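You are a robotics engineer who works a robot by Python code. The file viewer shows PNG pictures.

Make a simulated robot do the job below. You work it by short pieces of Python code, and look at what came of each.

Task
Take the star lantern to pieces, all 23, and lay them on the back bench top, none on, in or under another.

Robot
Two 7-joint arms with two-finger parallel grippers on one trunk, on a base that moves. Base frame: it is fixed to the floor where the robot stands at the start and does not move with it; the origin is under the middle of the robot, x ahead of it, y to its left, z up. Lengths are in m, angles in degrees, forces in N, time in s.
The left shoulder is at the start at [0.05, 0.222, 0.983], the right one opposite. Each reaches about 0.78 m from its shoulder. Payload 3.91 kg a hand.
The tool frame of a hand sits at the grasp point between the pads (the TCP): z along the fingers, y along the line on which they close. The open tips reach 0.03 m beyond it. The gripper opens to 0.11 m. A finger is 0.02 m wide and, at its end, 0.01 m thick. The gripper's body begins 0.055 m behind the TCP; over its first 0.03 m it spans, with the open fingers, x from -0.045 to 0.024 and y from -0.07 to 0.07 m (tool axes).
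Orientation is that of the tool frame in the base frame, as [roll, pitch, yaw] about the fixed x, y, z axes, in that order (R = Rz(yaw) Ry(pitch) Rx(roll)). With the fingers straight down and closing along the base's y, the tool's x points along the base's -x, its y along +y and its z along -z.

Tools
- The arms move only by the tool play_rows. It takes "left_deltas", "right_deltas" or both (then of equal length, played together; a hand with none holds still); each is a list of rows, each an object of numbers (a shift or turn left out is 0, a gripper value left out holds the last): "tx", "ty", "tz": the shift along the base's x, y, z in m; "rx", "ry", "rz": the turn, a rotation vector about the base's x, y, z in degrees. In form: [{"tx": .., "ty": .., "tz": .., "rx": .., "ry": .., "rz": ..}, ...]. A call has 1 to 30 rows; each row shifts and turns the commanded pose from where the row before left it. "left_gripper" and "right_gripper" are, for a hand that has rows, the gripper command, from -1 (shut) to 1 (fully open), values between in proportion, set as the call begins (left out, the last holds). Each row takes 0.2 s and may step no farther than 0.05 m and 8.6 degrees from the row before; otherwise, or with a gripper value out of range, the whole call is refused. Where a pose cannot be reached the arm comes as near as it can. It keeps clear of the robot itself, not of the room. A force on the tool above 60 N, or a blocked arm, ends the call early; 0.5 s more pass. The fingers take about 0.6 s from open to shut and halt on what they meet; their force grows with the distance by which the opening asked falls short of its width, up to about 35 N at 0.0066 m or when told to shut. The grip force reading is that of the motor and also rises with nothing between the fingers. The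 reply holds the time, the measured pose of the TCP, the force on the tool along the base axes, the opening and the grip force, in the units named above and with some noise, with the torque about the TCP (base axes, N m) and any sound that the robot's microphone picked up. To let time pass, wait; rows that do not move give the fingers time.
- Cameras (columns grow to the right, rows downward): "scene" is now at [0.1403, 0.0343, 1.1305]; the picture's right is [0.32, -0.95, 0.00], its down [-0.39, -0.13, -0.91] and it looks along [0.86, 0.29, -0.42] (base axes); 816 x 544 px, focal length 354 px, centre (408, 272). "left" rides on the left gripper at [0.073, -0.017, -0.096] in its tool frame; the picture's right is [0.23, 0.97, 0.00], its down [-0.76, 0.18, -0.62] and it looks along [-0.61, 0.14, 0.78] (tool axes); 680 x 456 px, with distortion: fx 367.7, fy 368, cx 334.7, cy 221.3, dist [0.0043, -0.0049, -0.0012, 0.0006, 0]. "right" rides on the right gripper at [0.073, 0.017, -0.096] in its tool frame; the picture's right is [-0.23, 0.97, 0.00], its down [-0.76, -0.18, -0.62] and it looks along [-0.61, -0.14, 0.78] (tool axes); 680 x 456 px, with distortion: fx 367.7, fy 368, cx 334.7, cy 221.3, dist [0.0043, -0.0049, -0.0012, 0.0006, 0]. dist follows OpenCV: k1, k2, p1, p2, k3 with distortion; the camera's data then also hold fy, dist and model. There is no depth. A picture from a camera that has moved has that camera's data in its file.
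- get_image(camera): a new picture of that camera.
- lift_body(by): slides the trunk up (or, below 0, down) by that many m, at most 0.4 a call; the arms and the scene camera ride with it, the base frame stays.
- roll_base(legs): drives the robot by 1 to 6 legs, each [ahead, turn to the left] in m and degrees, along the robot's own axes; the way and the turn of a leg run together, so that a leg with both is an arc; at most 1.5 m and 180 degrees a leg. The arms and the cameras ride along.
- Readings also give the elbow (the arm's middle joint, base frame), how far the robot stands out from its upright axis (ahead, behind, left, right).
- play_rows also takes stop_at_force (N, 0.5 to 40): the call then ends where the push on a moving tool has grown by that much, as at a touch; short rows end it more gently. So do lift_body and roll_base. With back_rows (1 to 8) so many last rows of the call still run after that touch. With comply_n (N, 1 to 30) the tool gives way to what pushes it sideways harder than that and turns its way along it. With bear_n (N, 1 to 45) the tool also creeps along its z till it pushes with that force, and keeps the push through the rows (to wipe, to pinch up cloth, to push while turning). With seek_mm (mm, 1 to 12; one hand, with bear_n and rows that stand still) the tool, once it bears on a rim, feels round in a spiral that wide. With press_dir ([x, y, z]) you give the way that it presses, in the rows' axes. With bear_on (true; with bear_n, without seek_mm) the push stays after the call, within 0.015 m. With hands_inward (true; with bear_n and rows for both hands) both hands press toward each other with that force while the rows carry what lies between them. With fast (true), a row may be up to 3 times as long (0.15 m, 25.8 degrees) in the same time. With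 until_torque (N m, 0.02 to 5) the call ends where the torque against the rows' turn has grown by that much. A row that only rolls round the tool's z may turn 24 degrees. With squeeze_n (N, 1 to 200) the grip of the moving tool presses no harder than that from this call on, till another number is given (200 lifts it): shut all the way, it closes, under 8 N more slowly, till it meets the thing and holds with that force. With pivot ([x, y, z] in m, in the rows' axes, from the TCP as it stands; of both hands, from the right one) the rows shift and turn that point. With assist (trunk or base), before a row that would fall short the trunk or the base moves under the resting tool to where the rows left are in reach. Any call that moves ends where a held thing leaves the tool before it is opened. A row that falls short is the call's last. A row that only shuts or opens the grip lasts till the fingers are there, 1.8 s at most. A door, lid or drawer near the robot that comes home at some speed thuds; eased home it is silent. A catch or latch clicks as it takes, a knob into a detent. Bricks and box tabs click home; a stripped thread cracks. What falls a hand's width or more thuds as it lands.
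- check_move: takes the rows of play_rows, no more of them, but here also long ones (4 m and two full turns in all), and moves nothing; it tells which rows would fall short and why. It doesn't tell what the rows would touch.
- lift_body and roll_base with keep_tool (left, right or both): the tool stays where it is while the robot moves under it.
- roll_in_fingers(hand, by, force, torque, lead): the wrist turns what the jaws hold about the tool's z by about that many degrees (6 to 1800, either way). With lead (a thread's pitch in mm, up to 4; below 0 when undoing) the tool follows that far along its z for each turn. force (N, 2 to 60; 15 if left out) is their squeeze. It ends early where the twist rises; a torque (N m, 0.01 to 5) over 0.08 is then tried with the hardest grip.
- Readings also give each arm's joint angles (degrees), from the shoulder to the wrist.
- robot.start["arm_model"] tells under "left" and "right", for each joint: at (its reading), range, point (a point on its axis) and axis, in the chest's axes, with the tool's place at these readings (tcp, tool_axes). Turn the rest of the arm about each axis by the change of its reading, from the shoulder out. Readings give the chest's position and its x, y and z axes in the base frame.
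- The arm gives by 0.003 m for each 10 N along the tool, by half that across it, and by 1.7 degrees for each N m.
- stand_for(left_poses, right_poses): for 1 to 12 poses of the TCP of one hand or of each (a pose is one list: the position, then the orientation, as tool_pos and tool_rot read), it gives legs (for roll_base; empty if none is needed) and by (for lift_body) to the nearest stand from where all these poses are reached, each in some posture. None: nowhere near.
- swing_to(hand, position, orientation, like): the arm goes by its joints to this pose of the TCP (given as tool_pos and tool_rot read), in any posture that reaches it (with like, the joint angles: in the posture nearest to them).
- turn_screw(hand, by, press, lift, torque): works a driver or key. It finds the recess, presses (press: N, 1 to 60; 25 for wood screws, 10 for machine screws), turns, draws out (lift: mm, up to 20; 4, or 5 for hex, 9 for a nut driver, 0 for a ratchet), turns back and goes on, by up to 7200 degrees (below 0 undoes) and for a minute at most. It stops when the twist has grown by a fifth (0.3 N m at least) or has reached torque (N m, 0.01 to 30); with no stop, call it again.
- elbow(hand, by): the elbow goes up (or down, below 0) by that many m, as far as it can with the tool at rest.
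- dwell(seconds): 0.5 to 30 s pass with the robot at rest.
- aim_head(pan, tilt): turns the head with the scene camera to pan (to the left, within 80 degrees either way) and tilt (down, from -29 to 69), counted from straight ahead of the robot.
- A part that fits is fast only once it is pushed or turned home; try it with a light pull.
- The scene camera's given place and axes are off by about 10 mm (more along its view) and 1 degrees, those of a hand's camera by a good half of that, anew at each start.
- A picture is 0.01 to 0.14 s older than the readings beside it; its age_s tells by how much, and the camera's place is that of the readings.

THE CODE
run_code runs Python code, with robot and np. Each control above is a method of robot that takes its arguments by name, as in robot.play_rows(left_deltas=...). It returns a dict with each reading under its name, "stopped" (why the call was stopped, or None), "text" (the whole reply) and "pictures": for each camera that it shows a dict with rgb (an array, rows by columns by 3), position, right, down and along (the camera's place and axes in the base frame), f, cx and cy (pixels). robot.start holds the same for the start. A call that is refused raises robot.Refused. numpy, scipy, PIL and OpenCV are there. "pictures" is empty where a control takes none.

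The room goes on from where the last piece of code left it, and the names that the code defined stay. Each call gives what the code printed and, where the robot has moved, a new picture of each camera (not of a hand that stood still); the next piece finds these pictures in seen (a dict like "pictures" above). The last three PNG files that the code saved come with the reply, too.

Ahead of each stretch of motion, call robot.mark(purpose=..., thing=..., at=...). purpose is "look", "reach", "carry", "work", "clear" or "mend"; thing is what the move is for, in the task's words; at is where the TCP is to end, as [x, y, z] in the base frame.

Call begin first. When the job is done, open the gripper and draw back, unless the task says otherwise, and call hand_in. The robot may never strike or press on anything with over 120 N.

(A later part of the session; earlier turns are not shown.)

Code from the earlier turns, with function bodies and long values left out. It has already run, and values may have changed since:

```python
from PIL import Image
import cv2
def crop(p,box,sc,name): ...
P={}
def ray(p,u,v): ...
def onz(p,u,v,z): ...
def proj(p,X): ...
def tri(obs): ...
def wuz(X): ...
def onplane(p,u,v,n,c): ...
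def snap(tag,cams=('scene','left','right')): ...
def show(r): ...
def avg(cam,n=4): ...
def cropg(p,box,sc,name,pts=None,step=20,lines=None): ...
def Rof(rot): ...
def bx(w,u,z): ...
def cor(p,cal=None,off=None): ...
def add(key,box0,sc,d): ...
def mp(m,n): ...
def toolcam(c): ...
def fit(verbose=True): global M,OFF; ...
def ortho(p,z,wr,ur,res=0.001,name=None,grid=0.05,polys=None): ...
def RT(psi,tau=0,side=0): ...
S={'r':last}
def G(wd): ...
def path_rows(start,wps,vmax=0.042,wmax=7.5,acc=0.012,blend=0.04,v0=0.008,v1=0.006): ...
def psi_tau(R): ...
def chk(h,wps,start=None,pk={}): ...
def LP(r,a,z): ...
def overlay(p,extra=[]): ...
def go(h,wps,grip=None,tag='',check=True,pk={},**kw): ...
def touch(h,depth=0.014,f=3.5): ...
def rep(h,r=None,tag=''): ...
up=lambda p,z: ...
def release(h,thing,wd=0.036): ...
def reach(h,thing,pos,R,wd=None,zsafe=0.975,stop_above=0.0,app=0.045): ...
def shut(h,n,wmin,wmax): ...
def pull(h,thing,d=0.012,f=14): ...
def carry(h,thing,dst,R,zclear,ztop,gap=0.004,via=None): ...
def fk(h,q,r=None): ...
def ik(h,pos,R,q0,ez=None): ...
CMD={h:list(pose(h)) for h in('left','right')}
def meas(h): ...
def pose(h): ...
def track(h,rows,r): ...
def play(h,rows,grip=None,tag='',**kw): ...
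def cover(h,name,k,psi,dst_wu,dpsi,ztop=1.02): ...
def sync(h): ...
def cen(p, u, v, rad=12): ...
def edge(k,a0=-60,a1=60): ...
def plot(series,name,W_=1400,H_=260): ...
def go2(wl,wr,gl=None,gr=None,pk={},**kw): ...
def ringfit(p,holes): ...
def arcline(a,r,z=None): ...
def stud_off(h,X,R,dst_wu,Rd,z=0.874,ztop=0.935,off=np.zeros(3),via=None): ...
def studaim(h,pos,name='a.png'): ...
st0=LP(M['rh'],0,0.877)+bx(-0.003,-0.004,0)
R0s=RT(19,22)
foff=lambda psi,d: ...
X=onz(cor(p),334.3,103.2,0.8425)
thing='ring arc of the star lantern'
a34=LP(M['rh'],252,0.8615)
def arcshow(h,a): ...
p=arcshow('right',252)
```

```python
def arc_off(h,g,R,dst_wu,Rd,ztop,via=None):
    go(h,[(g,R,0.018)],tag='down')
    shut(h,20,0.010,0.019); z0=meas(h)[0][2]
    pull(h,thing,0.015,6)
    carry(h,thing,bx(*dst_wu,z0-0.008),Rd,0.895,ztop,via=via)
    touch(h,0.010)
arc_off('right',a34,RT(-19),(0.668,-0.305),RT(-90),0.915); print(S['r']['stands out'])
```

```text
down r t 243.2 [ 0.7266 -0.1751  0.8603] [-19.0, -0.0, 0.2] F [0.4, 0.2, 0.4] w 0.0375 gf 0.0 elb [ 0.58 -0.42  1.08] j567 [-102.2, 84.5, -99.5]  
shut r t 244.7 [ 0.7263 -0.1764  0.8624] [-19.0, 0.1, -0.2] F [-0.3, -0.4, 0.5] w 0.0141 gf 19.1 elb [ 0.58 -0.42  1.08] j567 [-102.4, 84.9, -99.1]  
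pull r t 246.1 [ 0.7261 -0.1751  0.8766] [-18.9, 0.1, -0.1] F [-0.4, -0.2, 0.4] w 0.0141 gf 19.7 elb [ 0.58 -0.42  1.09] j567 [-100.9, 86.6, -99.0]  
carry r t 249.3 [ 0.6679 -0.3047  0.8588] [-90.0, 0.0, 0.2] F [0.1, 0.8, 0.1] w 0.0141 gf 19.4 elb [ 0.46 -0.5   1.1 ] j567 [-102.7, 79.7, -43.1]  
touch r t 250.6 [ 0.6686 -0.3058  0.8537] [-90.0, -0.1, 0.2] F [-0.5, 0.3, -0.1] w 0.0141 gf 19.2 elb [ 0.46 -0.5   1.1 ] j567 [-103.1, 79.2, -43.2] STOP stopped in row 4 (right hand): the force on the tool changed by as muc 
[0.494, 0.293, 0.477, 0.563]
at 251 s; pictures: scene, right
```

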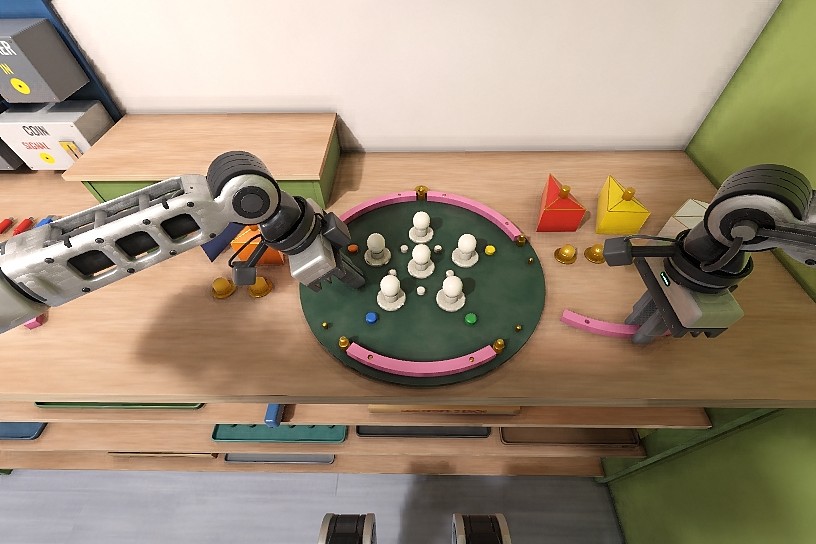

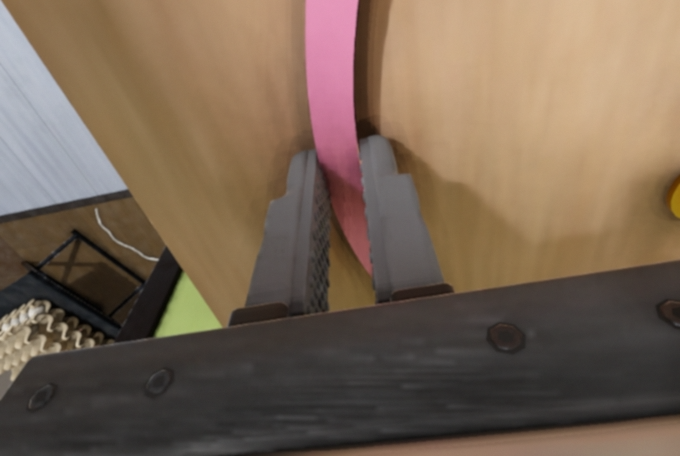

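```python
release('right',thing,0.036)
a40=LP(M['rh'],315,0.8615)
reach('right',thing,a40,RT(-136),zsafe=0.925,app=0.02,stop_above=0.022); rep('left')
p=arcshow('right',324)
```

```text
open r t 251.1 [ 0.6685 -0.3058  0.8537] [-89.9, -0.2, 0.3] F [0.5, -0.1, -0.6] w 0.036 gf 0.1 elb [ 0.46 -0.5   1.1 ] j567 [-103.3, 79.0, -43.1]  
reach r t 254.1 [ 0.9023 -0.1354  0.8838] [-136.1, -0.4, -0.2] F [0.2, -0.4, -0.5] w 0.036 gf 0.2 elb [ 0.65 -0.27  1.09] j567 [-100.7, 86.9, -12.1]  
 l t 254.1 [0.7504 0.0957 0.8588] [-71.9, 26.0, 0.8] F [-6.0, 1.1, 30.6] w 0.0038 gf 0.3 elb [0.55 0.41 1.02] j567 [72.2, -68.3, -15.0]
at 254 s; pictures: scene, right, a.png
```

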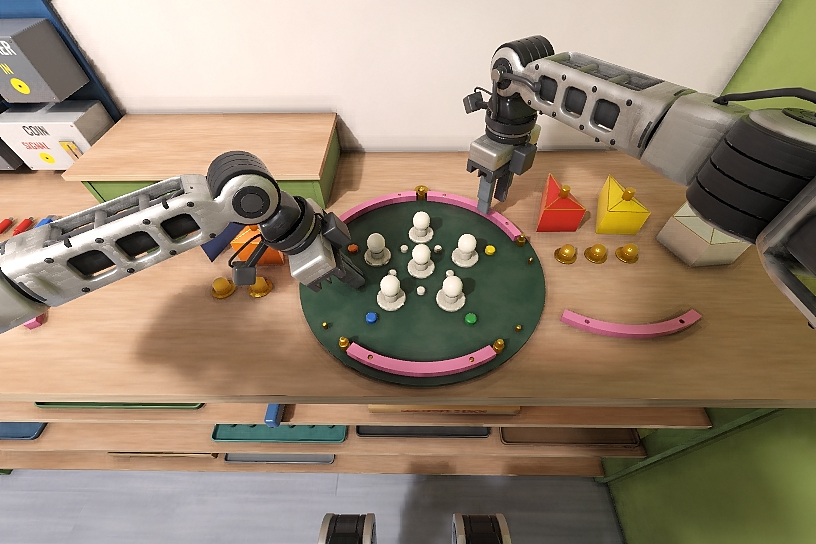

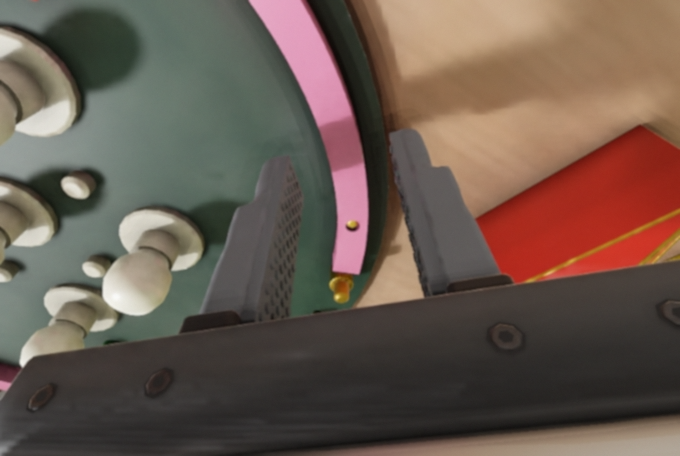

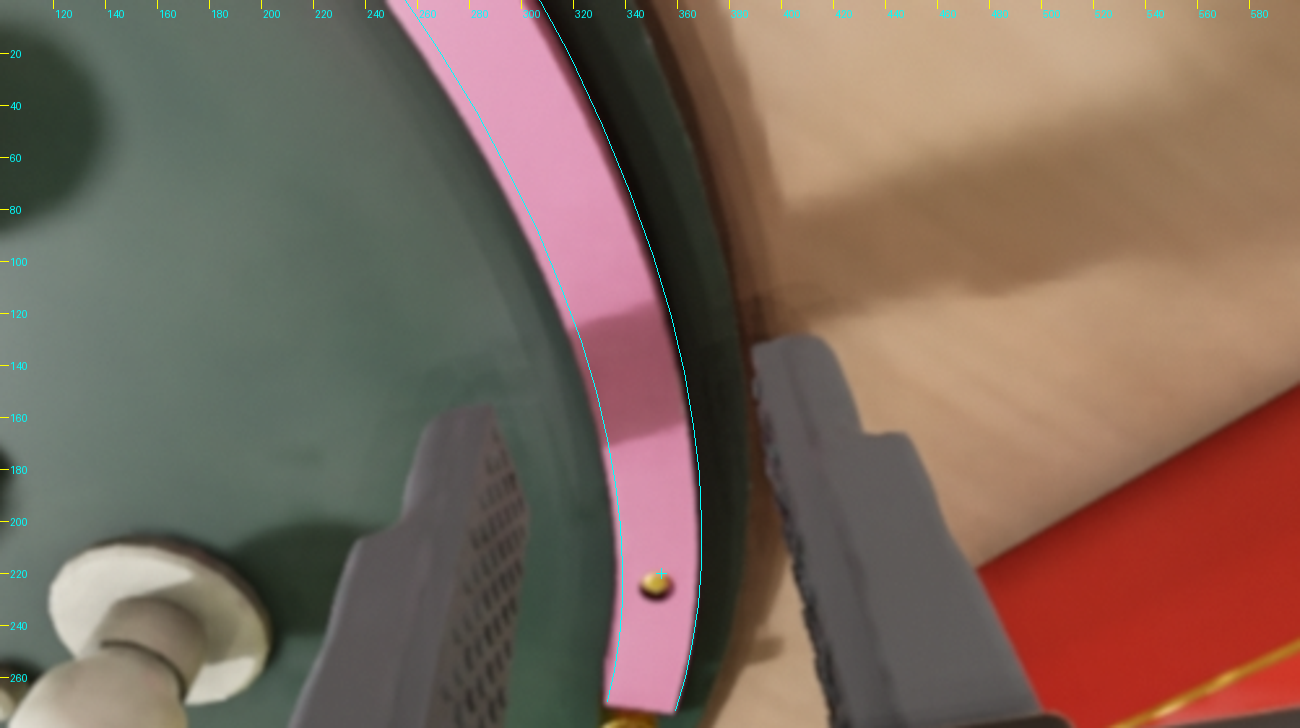

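```python
arc_off('right',LP(M['rh']-0.0013,315,0.8615),RT(-136),(0.758,-0.345),RT(-99),0.96); print(S['r']['stands out'])
```

```text
down r t 254.8 [ 0.9016 -0.1356  0.8617] [-136.1, -0.5, -0.1] F [0.1, -0.6, 0.2] w 0.036 gf 0.1 elb [ 0.65 -0.27  1.08] j567 [-101.3, 84.5, -12.5]  
shut r t 256.2 [ 0.9011 -0.1358  0.8609] [-136.1, -0.4, 0.2] F [1.0, 0.6, 0.7] w 0.0139 gf 18.3 elb [ 0.65 -0.27  1.08] j567 [-101.5, 84.6, -12.5]  
pull r t 257.9 [ 0.902  -0.1348  0.8774] [-136.1, -0.3, 0.1] F [0.0, 0.0, -0.4] w 0.0139 gf 18.1 elb [ 0.65 -0.27  1.09] j567 [-101.0, 86.1, -11.9]  
carry r t 261.5 [ 0.7568 -0.3463  0.8562] [-99.0, -0.1, 0.2] F [-0.5, -0.7, -0.8] w 0.0139 gf 18.2 elb [ 0.5  -0.48  1.09] j567 [-99.5, 81.7, -49.6]  
touch r t 262.8 [ 0.7585 -0.3457  0.854 ] [-99.0, -0.2, 0.2] F [0.2, 0.1, -0.5] w 0.0139 gf 18.5 elb [ 0.51 -0.48  1.09] j567 [-99.6, 81.4, -49.7] STOP stopped in row 4 (right hand): the force on the tool changed by as muc 
[0.508, 0.293, 0.477, 0.541]
at 263 s; pictures: scene, right
```

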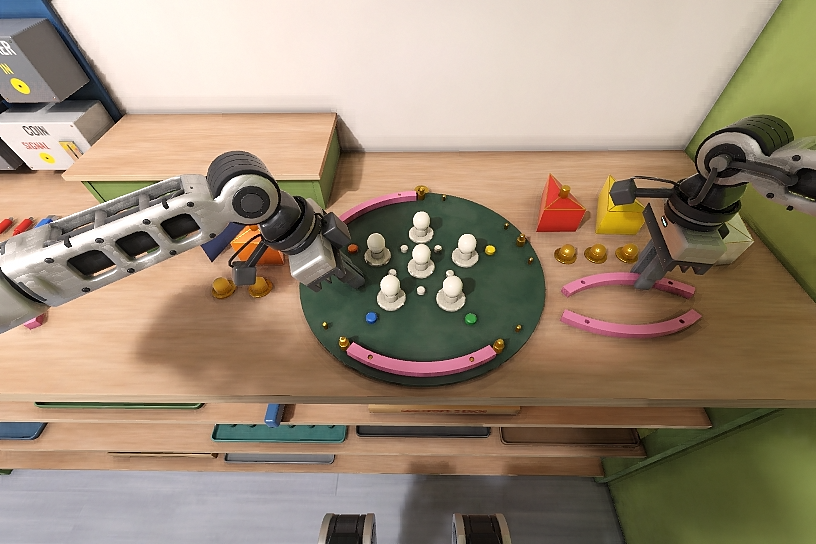

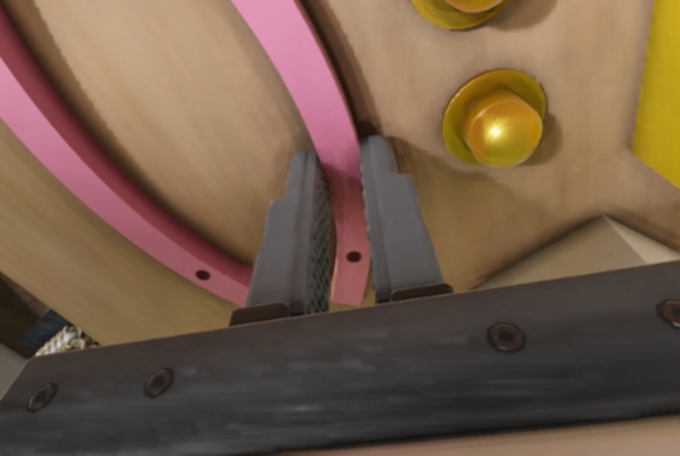

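```python
release('right',thing,0.034)
pr,Rr=pose('right')
robot.mark(purpose="clear",thing=thing,at=list(up(pr,0.95)))
sync('left'); pl,Rl=pose('left'); CMD['left'][0][2]-=0.012; pl,Rl=pose('left')
go2([(up(pl,0.90),Rl,0.025)],[(up(pr,0.95),Rr)])
sync('left')
a01=LP(M['rh'],44,0.8605)
reach('left',thing,a01,RT(-47),wd=0.032,zsafe=0.925,app=0.02,stop_above=0.03)
p=arcshow('left',36)
```

```text
open r t 263.4 [ 0.7581 -0.3455  0.8544] [-99.1, -0.1, -0.1] F [0.2, -0.9, -0.1] w 0.034 gf 0.0 elb [ 0.5  -0.48  1.09] j567 [-99.5, 81.6, -49.8]  
 l t 265.3 [0.7501 0.0961 0.8957] [-71.8, 25.2, 0.4] F [0.6, -0.2, 0.0] w 0.0036 gf 0.1 elb [0.56 0.41 1.03] j567 [75.3, -73.7, -12.4]  
 r t 265.3 [ 0.7591 -0.3448  0.9491] [-99.2, -0.2, -0.3] F [0.1, 0.0, -0.4] w 0.034 gf 0.1 elb [ 0.5  -0.48  1.12] j567 [-94.0, 94.9, -49.0]  
reach l t 267.5 [0.9093 0.1043 0.8901] [-47.3, -0.2, -0.3] F [0.0, -0.4, 0.2] w 0.0316 gf 0.1 elb [0.65 0.23 1.09] j567 [71.3, -90.5, -16.9]
at 267 s; pictures: scene, right, left, a.png
```

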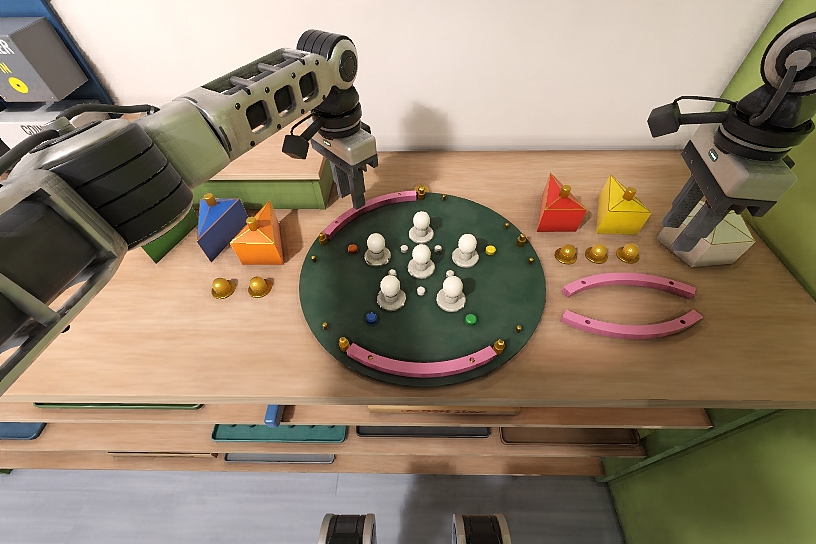

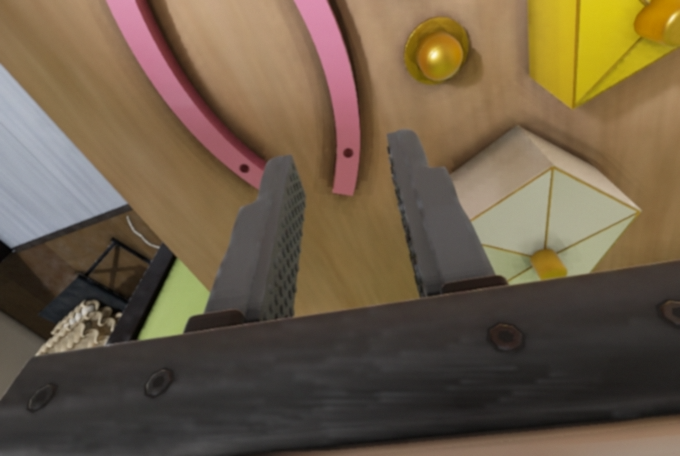

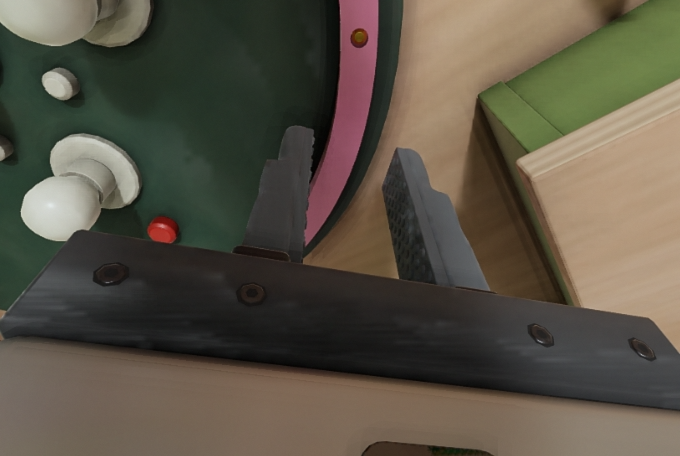

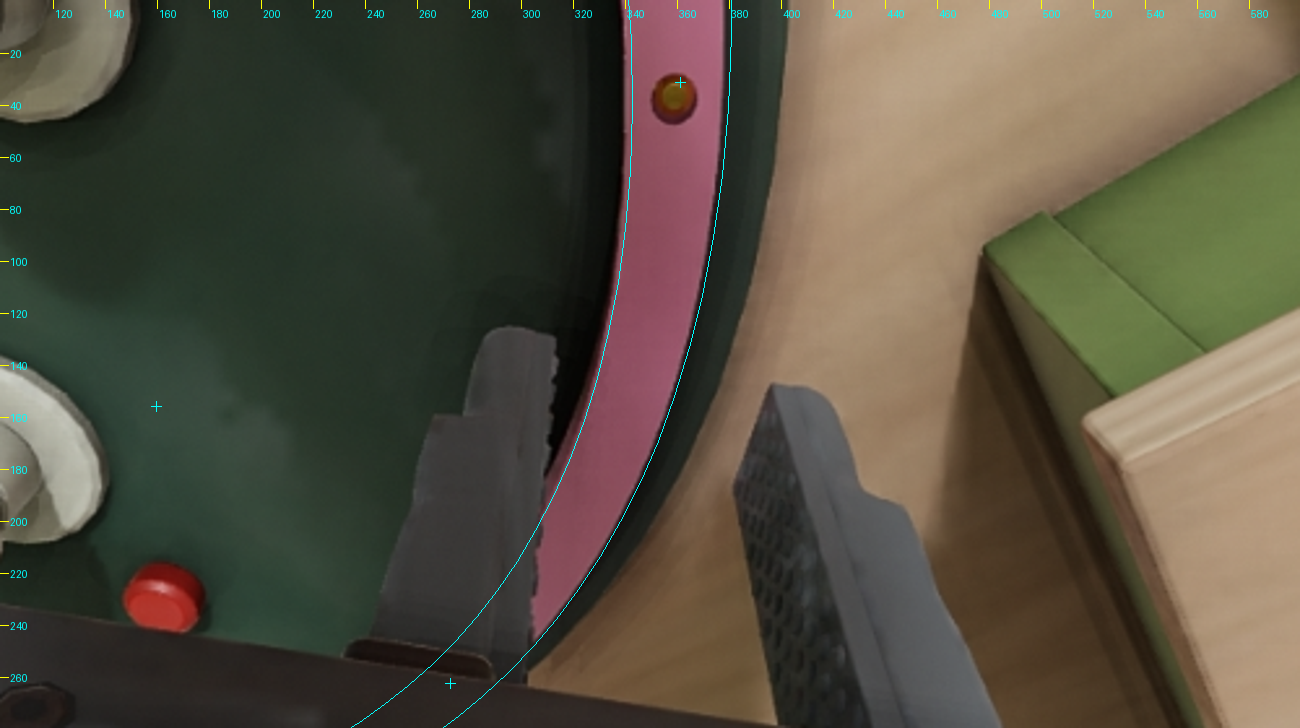

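```python
X,e=tri([(cor(p),531,177),(cor(P['b_scene']),320.3,175.5)]); print(wuz(X),e)
assert X[2]<0.906
g=LP(M['rh']-0.001,44,0.8605); h='left'
go(h,[(g,RT(-47),0.018)],tag='down')
shut(h,20,0.010,0.019); z0=meas(h)[0][2]
pull(h,thing,0.015,6)
carry(h,thing,bx(0.751,0.516,z0-0.008),RT(8),0.94,0.98)
touch(h,0.010)
```

```text
[0.9196 0.1531 0.9049] [array([-2.7,  3.3]), array([-0.6,  0.3])]
down l t 268.4 [0.9085 0.1044 0.8596] [-47.3, -0.1, -0.2] F [-0.1, 0.5, 0.2] w 0.0316 gf 0.0 elb [0.65 0.23 1.07] j567 [70.0, -87.2, -18.1]  
shut l t 269.5 [0.9088 0.1043 0.8598] [-47.4, -0.1, -0.2] F [0.1, 0.6, 0.3] w 0.014 gf 20.1 elb [0.65 0.23 1.07] j567 [69.9, -87.2, -18.1]  
pull l t 270.9 [0.9067 0.1045 0.8752] [-47.4, -0.1, -0.2] F [-0.8, 1.0, -0.2] w 0.014 gf 19.2 elb [0.65 0.24 1.08] j567 [70.1, -89.0, -17.2]  
carry l t 275.1 [0.7514 0.5146 0.8562] [7.9, -0.0, 0.1] F [-0.3, -0.1, -0.1] w 0.014 gf 20.5 elb [0.47 0.5  1.09] j567 [82.3, -81.9, 8.2]  
touch l t 276.3 [0.7516 0.5139 0.8525] [7.9, -0.0, 0.1] F [0.3, 0.5, 0.6] w 0.0137 gf 19.4 elb [0.47 0.5  1.09] j567 [82.3, -81.5, 8.1] STOP stopped in row 4 (left hand): the force on the tool changed by as much
at 276 s; pictures: scene, left
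```

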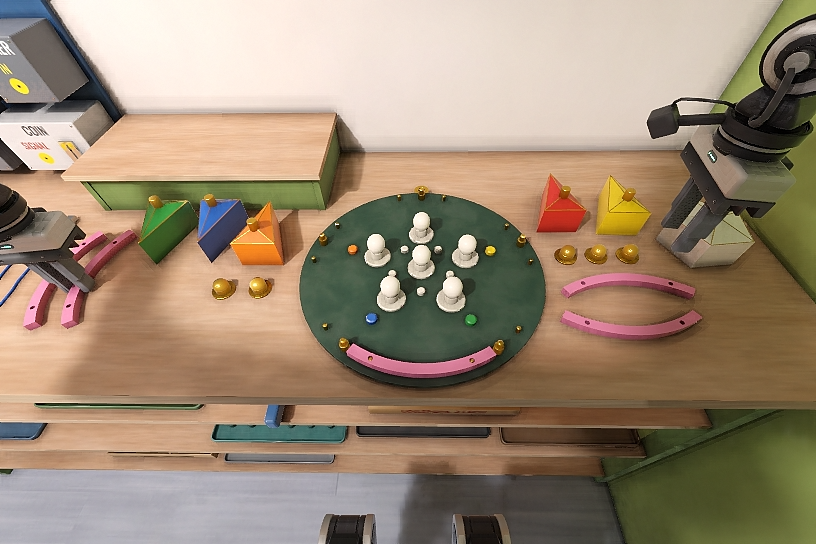

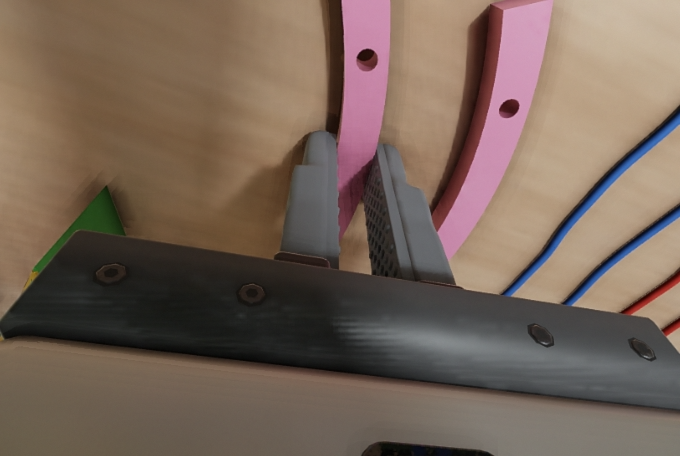

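```python
release('left',thing,0.032)
a23=LP(M['rh'],180,0.8605)
reach('left',thing,a23,RT(-91),zsafe=0.91,app=0.02,stop_above=0.025)
p=arcshow('left',180)
```

```text
open l t 276.8 [0.7516 0.5139 0.8525] [7.9, -0.0, 0.1] F [-0.3, -0.2, -0.8] w 0.0318 gf 0.1 elb [0.47 0.5  1.09] j567 [82.3, -81.5, 8.1]  
reach l t 280.9 [ 0.6114 -0.0095  0.8845] [-90.8, 0.0, 0.1] F [-0.5, 0.1, 0.2] w 0.0318 gf 0.2 elb [0.63 0.27 1.05] j567 [72.8, -96.8, 8.1]
at 281 s; pictures: scene, left, a.png
```

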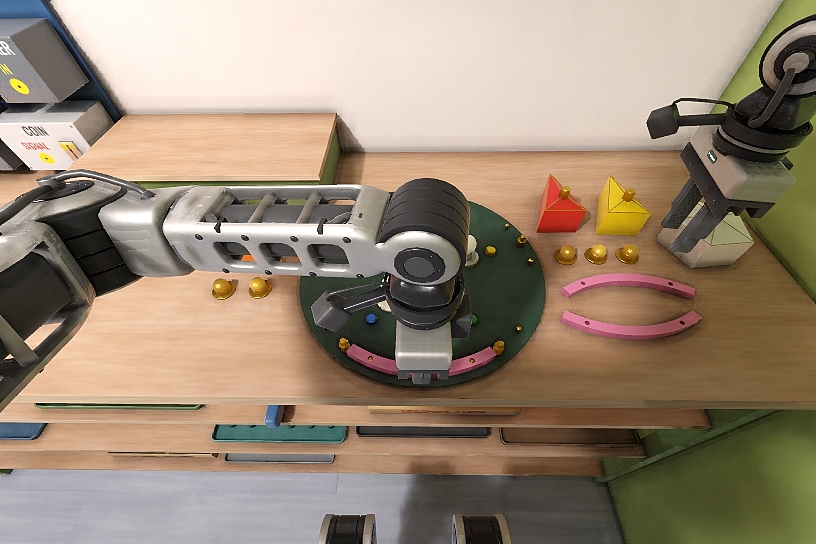

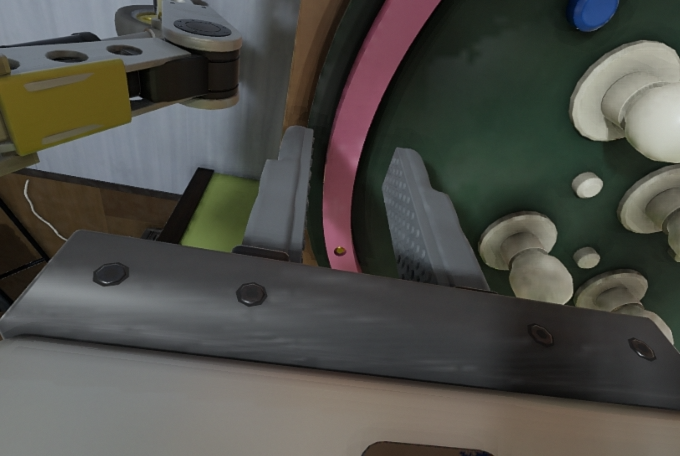

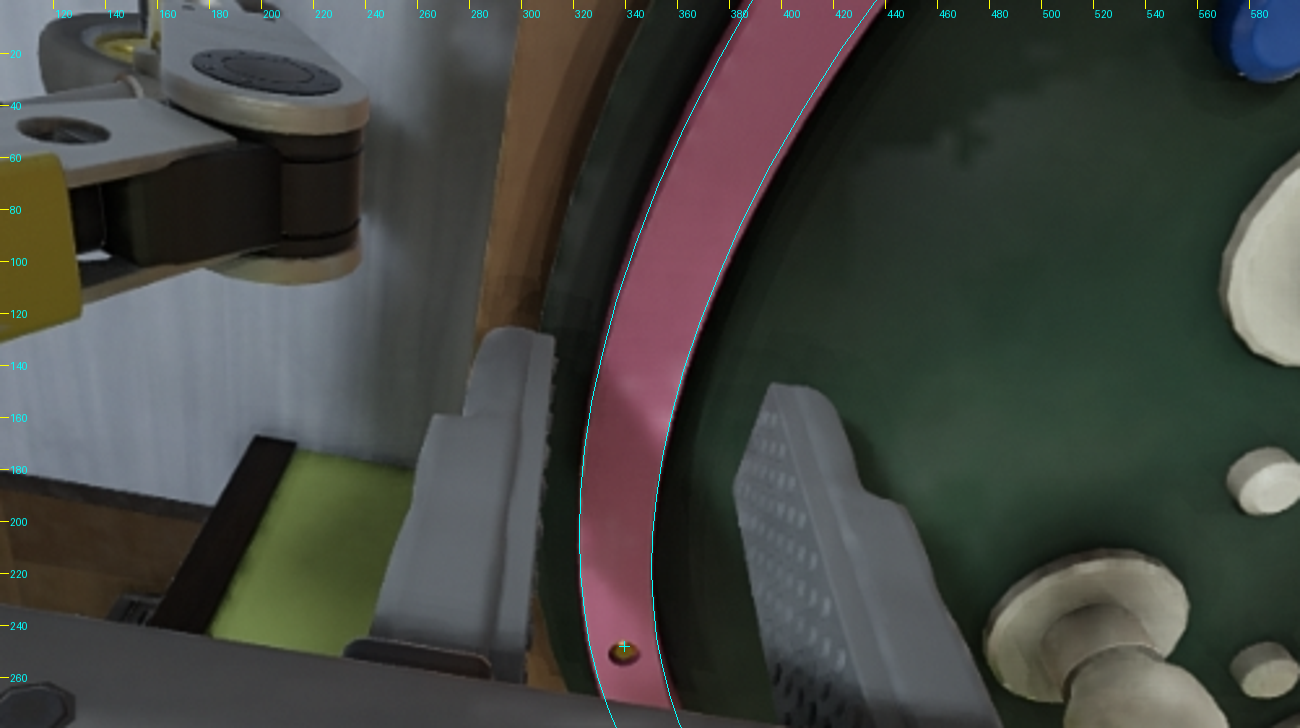

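```python
arc_off('left',a23,RT(-91),(0.622,0.475),RT(-90),0.915)
```

```text
down l t 281.6 [ 0.6108 -0.0097  0.8613] [-90.8, -0.0, 0.2] F [0.5, 0.0, 0.3] w 0.0318 gf 0.0 elb [0.63 0.28 1.04] j567 [69.6, -94.5, 7.1]  
shut l t 282.7 [ 0.6108 -0.0097  0.8611] [-90.8, -0.0, 0.2] F [0.4, 0.2, -0.2] w 0.0139 gf 18.1 elb [0.63 0.28 1.04] j567 [69.6, -94.5, 7.0]  
pull l t 284.1 [ 0.612  -0.0097  0.8771] [-90.8, -0.0, 0.2] F [-1.0, -0.2, -0.6] w 0.0139 gf 18.0 elb [0.64 0.27 1.04] j567 [71.5, -96.0, 7.6]  
carry l t 287.9 [0.622  0.4762 0.8571] [-90.0, 0.1, -0.1] F [-0.1, -0.5, 1.3] w 0.0139 gf 17.9 elb [0.36 0.52 1.14] j567 [86.1, -70.5, -76.1]  
touch l t 289.3 [0.6229 0.4746 0.8524] [-90.0, -0.0, 0.0] F [0.7, 0.0, 0.3] w 0.0139 gf 17.8 elb [0.36 0.52 1.14] j567 [85.8, -69.9, -76.0] STOP stopped in row 4 (left hand): the force on the tool changed by as much
at 289 s; pictures: scene, left
```

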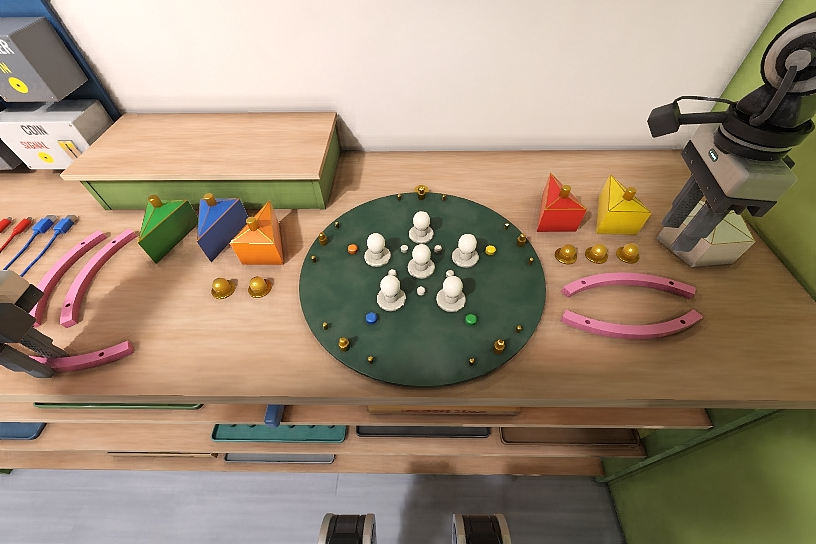

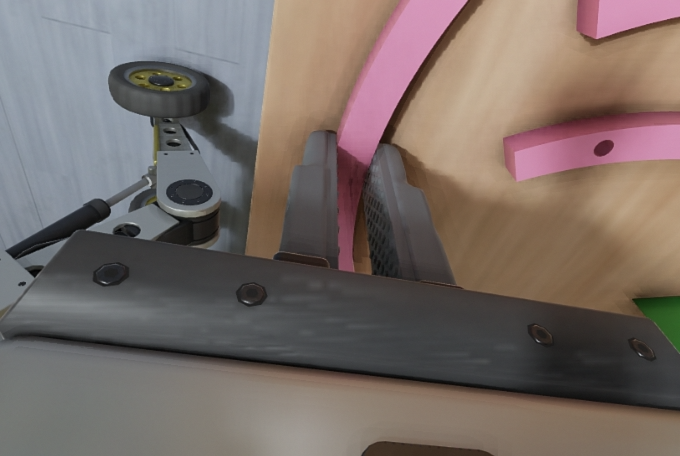

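```python
def RTs(psi0,psi1,n): return [RT(x) for x in np.linspace(psi0,psi1,n)]
def bulbmask(q,c,shape):
    m=np.zeros(shape,np.uint8); t=np.linspace(0,2*np.pi,40)
    circ=lambda r,z:np.stack([c[0]+r*np.cos(t),c[1]+r*np.sin(t),np.full(40,z)],1)
    def fill(X):
        uv=proj(q,X); cv2.fillConvexPoly(m,cv2.convexHull((uv*16).astype(np.int32)),1,shift=4)
    fill(np.r_[circ(0.0208,0.827),circ(0.0208,0.830)]); fill(np.r_[circ(0.0095,0.830),circ(0.0095,0.842)])
    fill(np.concatenate([circ(0.0138*np.cos(a),0.858+0.0138*np.sin(a)) for a in np.radians(np.arange(-75,90,15))]))
    return m
def bulbaim(h,pos,name='a.png'):
    p=avg(h,2); q=cor(p); a=p['rgb'].astype(float)
    m0=bulbmask(q,pos,a.shape[:2]); roi=cv2.dilate(m0,np.ones((37,37),np.uint8))>0
    mn=a.min(2); wh=((a[...,0]>0.93*a[...,1])&(a[...,0]>a[...,2]*1.0)&(mn>75))
    best=None; c=np.array(pos,float)
    for st in(0.002,0.0007):
        cand=[c+[i*st,j*st,0] for i in range(-3,4) for j in range(-3,4)]
        sc=[((bulbmask(q,x,a.shape[:2])>0)==wh)[roi].mean() for x in cand]; c=cand[int(np.argmax(sc))]
    m=bulbmask(q,c,a.shape[:2]); ct=cv2.findContours(m,cv2.RETR_EXTERNAL,cv2.CHAIN_APPROX_NONE)[0]
    cropg(p,(190,10,500,270),3,name,step=20,lines=[k[:,0] for k in ct])
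    print('aim',wuz(c-pos),'score',round(max(sc),3)); return c
release('left',thing,0.034)
thing='bulb of the star lantern'
bC=LP(0,0,0.876); pl,Rl=pose('left')
robot.mark(purpose="reach",thing=thing,at=list(bC))
go('left',[(up(pl,0.92),Rl),(bx(0.70,0.23,0.935),RT(-160)),(up(bC,0.94),RT(-222)),(up(bC,0.912),RT(-222))],grip=G(0.044),tag='reach',pk=dict(blend=0.03,wmax=8.3))
cC=bulbaim('left',bC)
```

```text
open l t 289.8 [0.6229 0.4746 0.8524] [-90.0, -0.0, 0.0] F [0.4, -0.2, -0.7] w 0.0339 gf 0.1 elb [0.36 0.52 1.14] j567 [85.8, -69.9, -75.9]  
reach l t 294.5 [ 0.7828 -0.0127  0.9122] [137.8, 0.1, -0.0] F [0.7, -0.6, 0.0] w 0.0438 gf 0.1 elb [0.65 0.25 1.08] j567 [77.3, -94.7, -155.7]  
aim [-0.0025  0.0009  0.    ] score 0.943
at 294 s; pictures: scene, left, a.png
```

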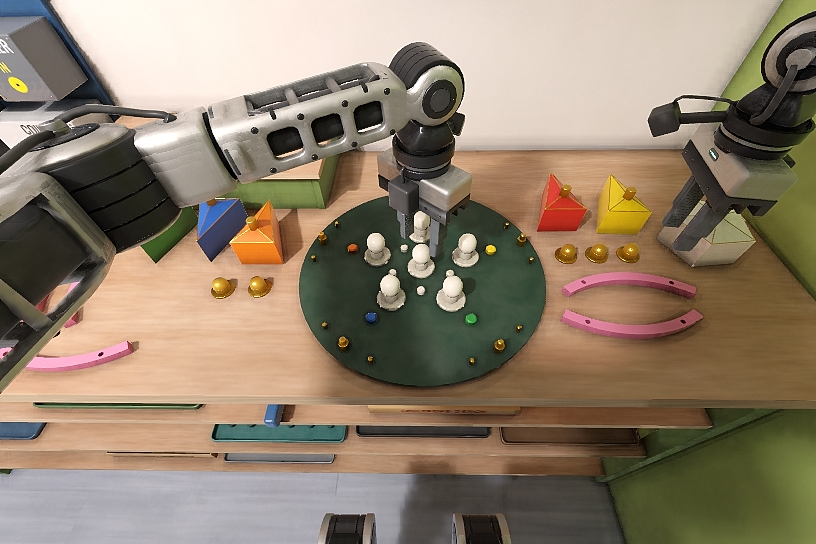

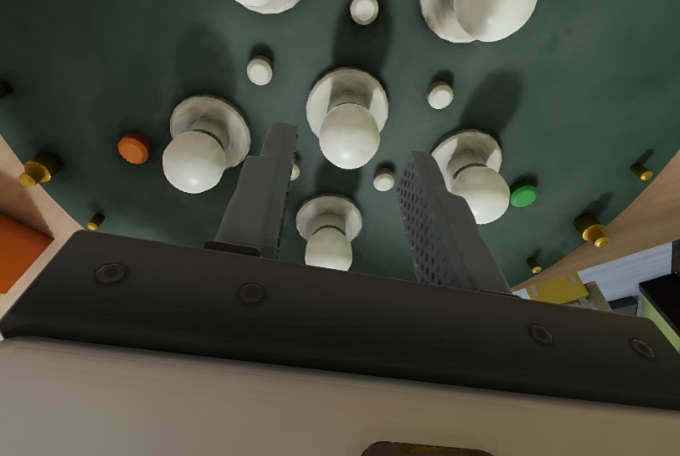

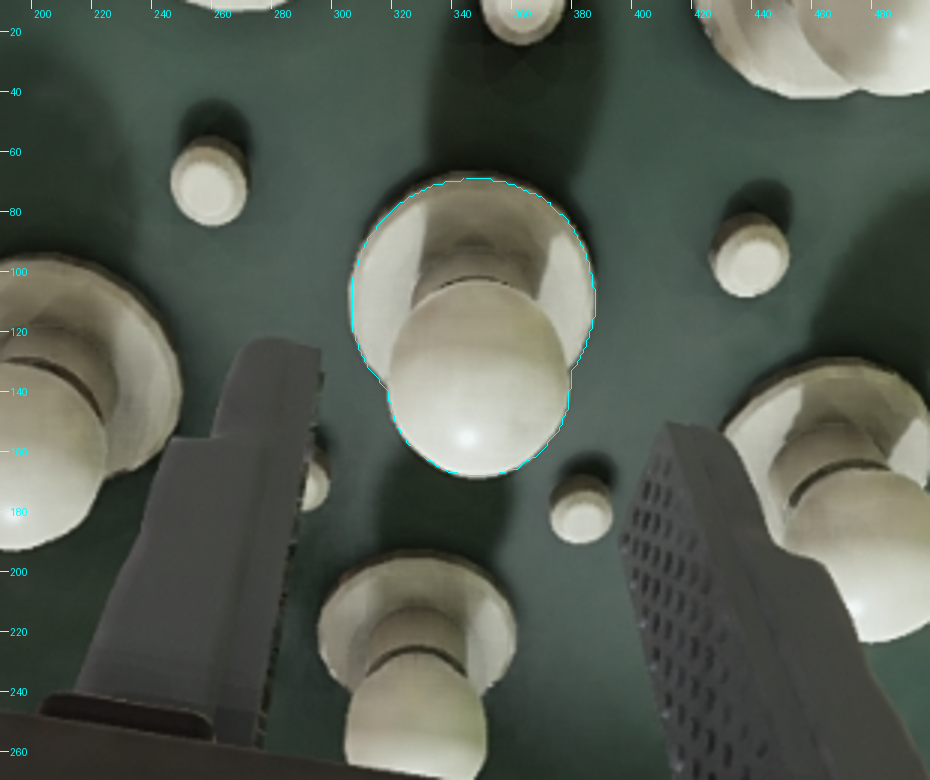

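```python
g=up((cC+bC)/2,0.876)
go('left',[(g,RT(-222),0.02)],tag='down')
shut('left',20,0.022,0.032); z0=meas('left')[0][2]
robot.mark(purpose="work",thing=thing,at=list(g))
def roll(h,deg,step=22,tail=0,lead=0.0,**kw):
    n=int(np.ceil(abs(deg)/step)); ax=-pose(h)[1][:,2]*deg/n
    row=dict(rx=float(ax[0]),ry=float(ax[1]),rz=float(ax[2]))
    if lead: row['tz']=lead*deg/n/360
    r=play(h,[row]*n+[{}]*tail,tag='roll',**kw); print('    M',r[h+'_moment'],'meanF',r.get(h+'_mean force')); return r
P['u0']=avg('left',2)
r=roll('left',100,step=20,tail=3)
P['u1']=avg('left',2)
```

```text
down l t 295.5 [ 0.7823 -0.014   0.8759] [137.9, 0.1, -0.0] F [-0.3, -0.6, 0.8] w 0.0438 gf 0.1 elb [0.64 0.24 1.07] j567 [74.6, -91.2, -156.4]  
shut l t 297.0 [ 0.7831 -0.0125  0.877 ] [138.4, 0.1, -0.1] F [-0.4, -0.8, -0.1] w 0.0253 gf 20.7 elb [0.64 0.24 1.07] j567 [74.5, -91.3, -155.9]  
roll l t 298.7 [ 0.7821 -0.0124  0.8775] [-121.7, 0.1, 0.0] F [1.5, -2.1, 1.9] w 0.025 gf 21.4 elb [0.64 0.24 1.05] j567 [68.5, -95.6, -57.6]  
    M [0.0, 0.04, 0.0] meanF [1.33, -2.55, 1.55]
at 299 s; pictures: scene, left
```

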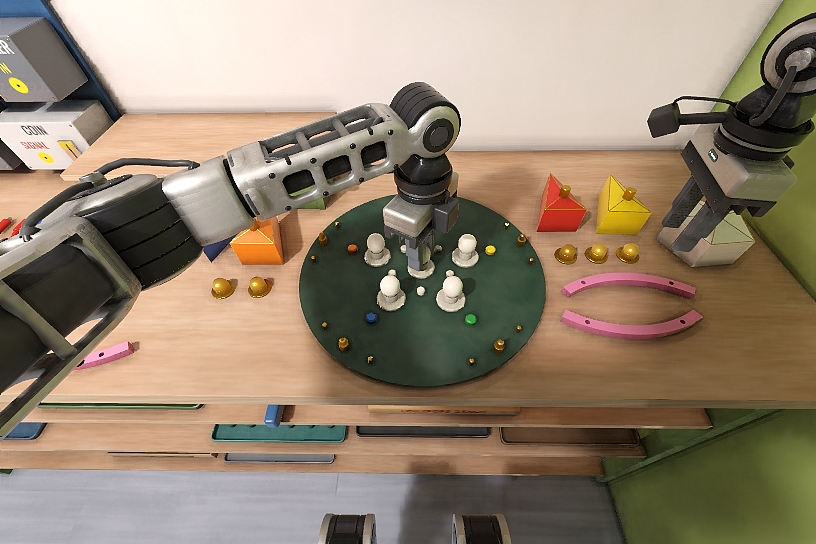

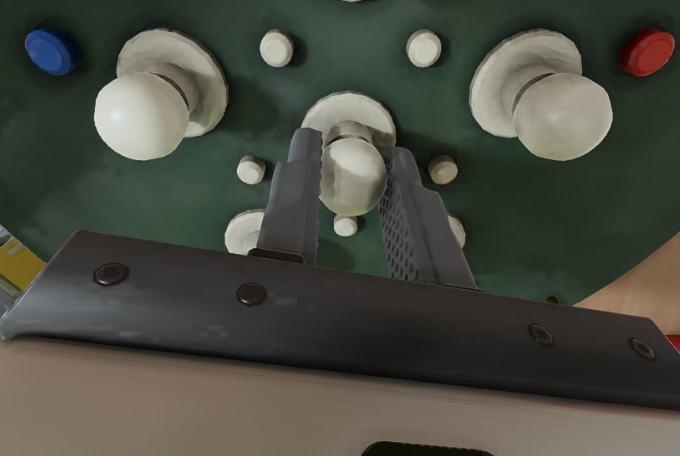

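```python
def Fz(h): 
    r=S['r']; return (r.get(h+'_mean force') or r[h+'_force'])[2]
r=play('left',[{'tz':0.002},{},{},{}],tag='lift'); print(Fz('left'))
if Fz('left')<-1.5:
    r=roll('left',110,step=22,tail=3,lead=0.0025,fast=True)
if Fz('left')<-1.5:
    r=roll('left',105,step=22,tail=3,lead=0.0025,fast=True)
```

```text
lift l t 299.6 [ 0.7823 -0.012   0.8779] [-121.7, 0.1, -0.1] F [0.4, -1.5, -2.8] w 0.025 gf 20.5 elb [0.64 0.24 1.05] j567 [68.5, -95.7, -57.6]  
-2.02
roll l t 301.3 [ 0.783  -0.0114  0.879 ] [-11.7, -0.2, -0.0] F [-1.9, 1.3, -3.2] w 0.025 gf 20.9 elb [0.62 0.22 1.01] j567 [55.9, -103.8, 48.3]  
    M [0.03, 0.02, 0.0] meanF [-1.43, 1.0, -2.52]
roll l t 303.0 [ 0.7816 -0.0117  0.8779] [93.0, -0.0, 0.0] F [-0.5, -0.4, -3.2] w 0.025 gf 20.4 elb [0.62 0.22 1.  ] j567 [51.7, -106.6, 151.2]  
    M [0.06, -0.01, 0.0] meanF [-0.73, 0.26, -3.52]
at 303 s; pictures: scene, left
```

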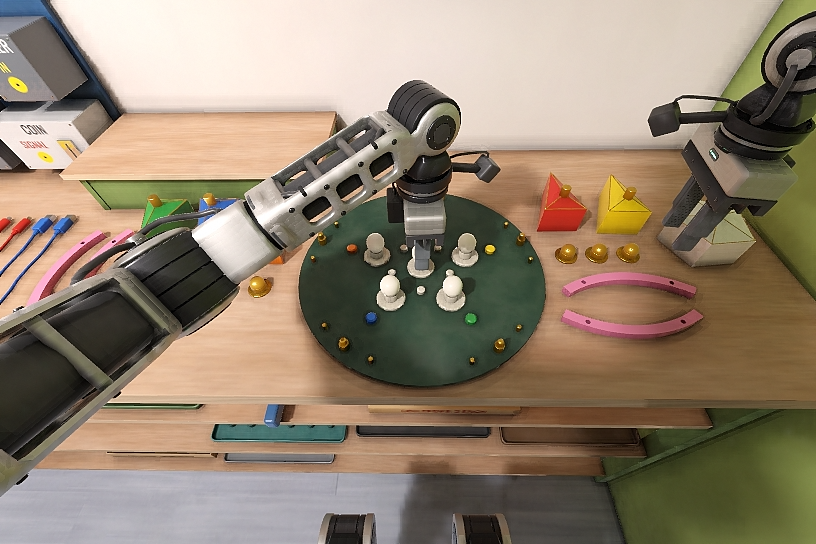

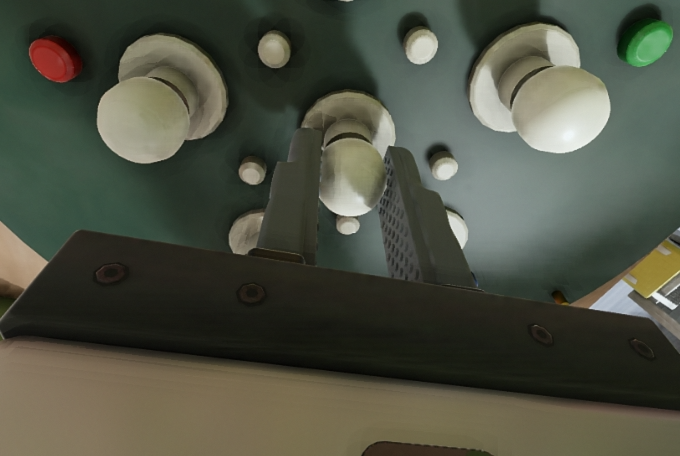

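```python
P['u2']=avg('left',3)
im=Image.new('RGB',(1680,980))
for i,k in enumerate(('u0','u1','u2')):
    p=dict(P[k]); p['rgb']=np.clip(p['rgb']*1.25,0,255).astype(np.uint8); im.paste(cropg(p,(310,82,390,222),7,None,step=10),(560*i,0))
im.save('a.png')
p=avg('scene',4); cropg(p,(355,215,485,320),10,'b.png',step=0)
```

```text
at 303 s; pictures: a.png, b.png
```

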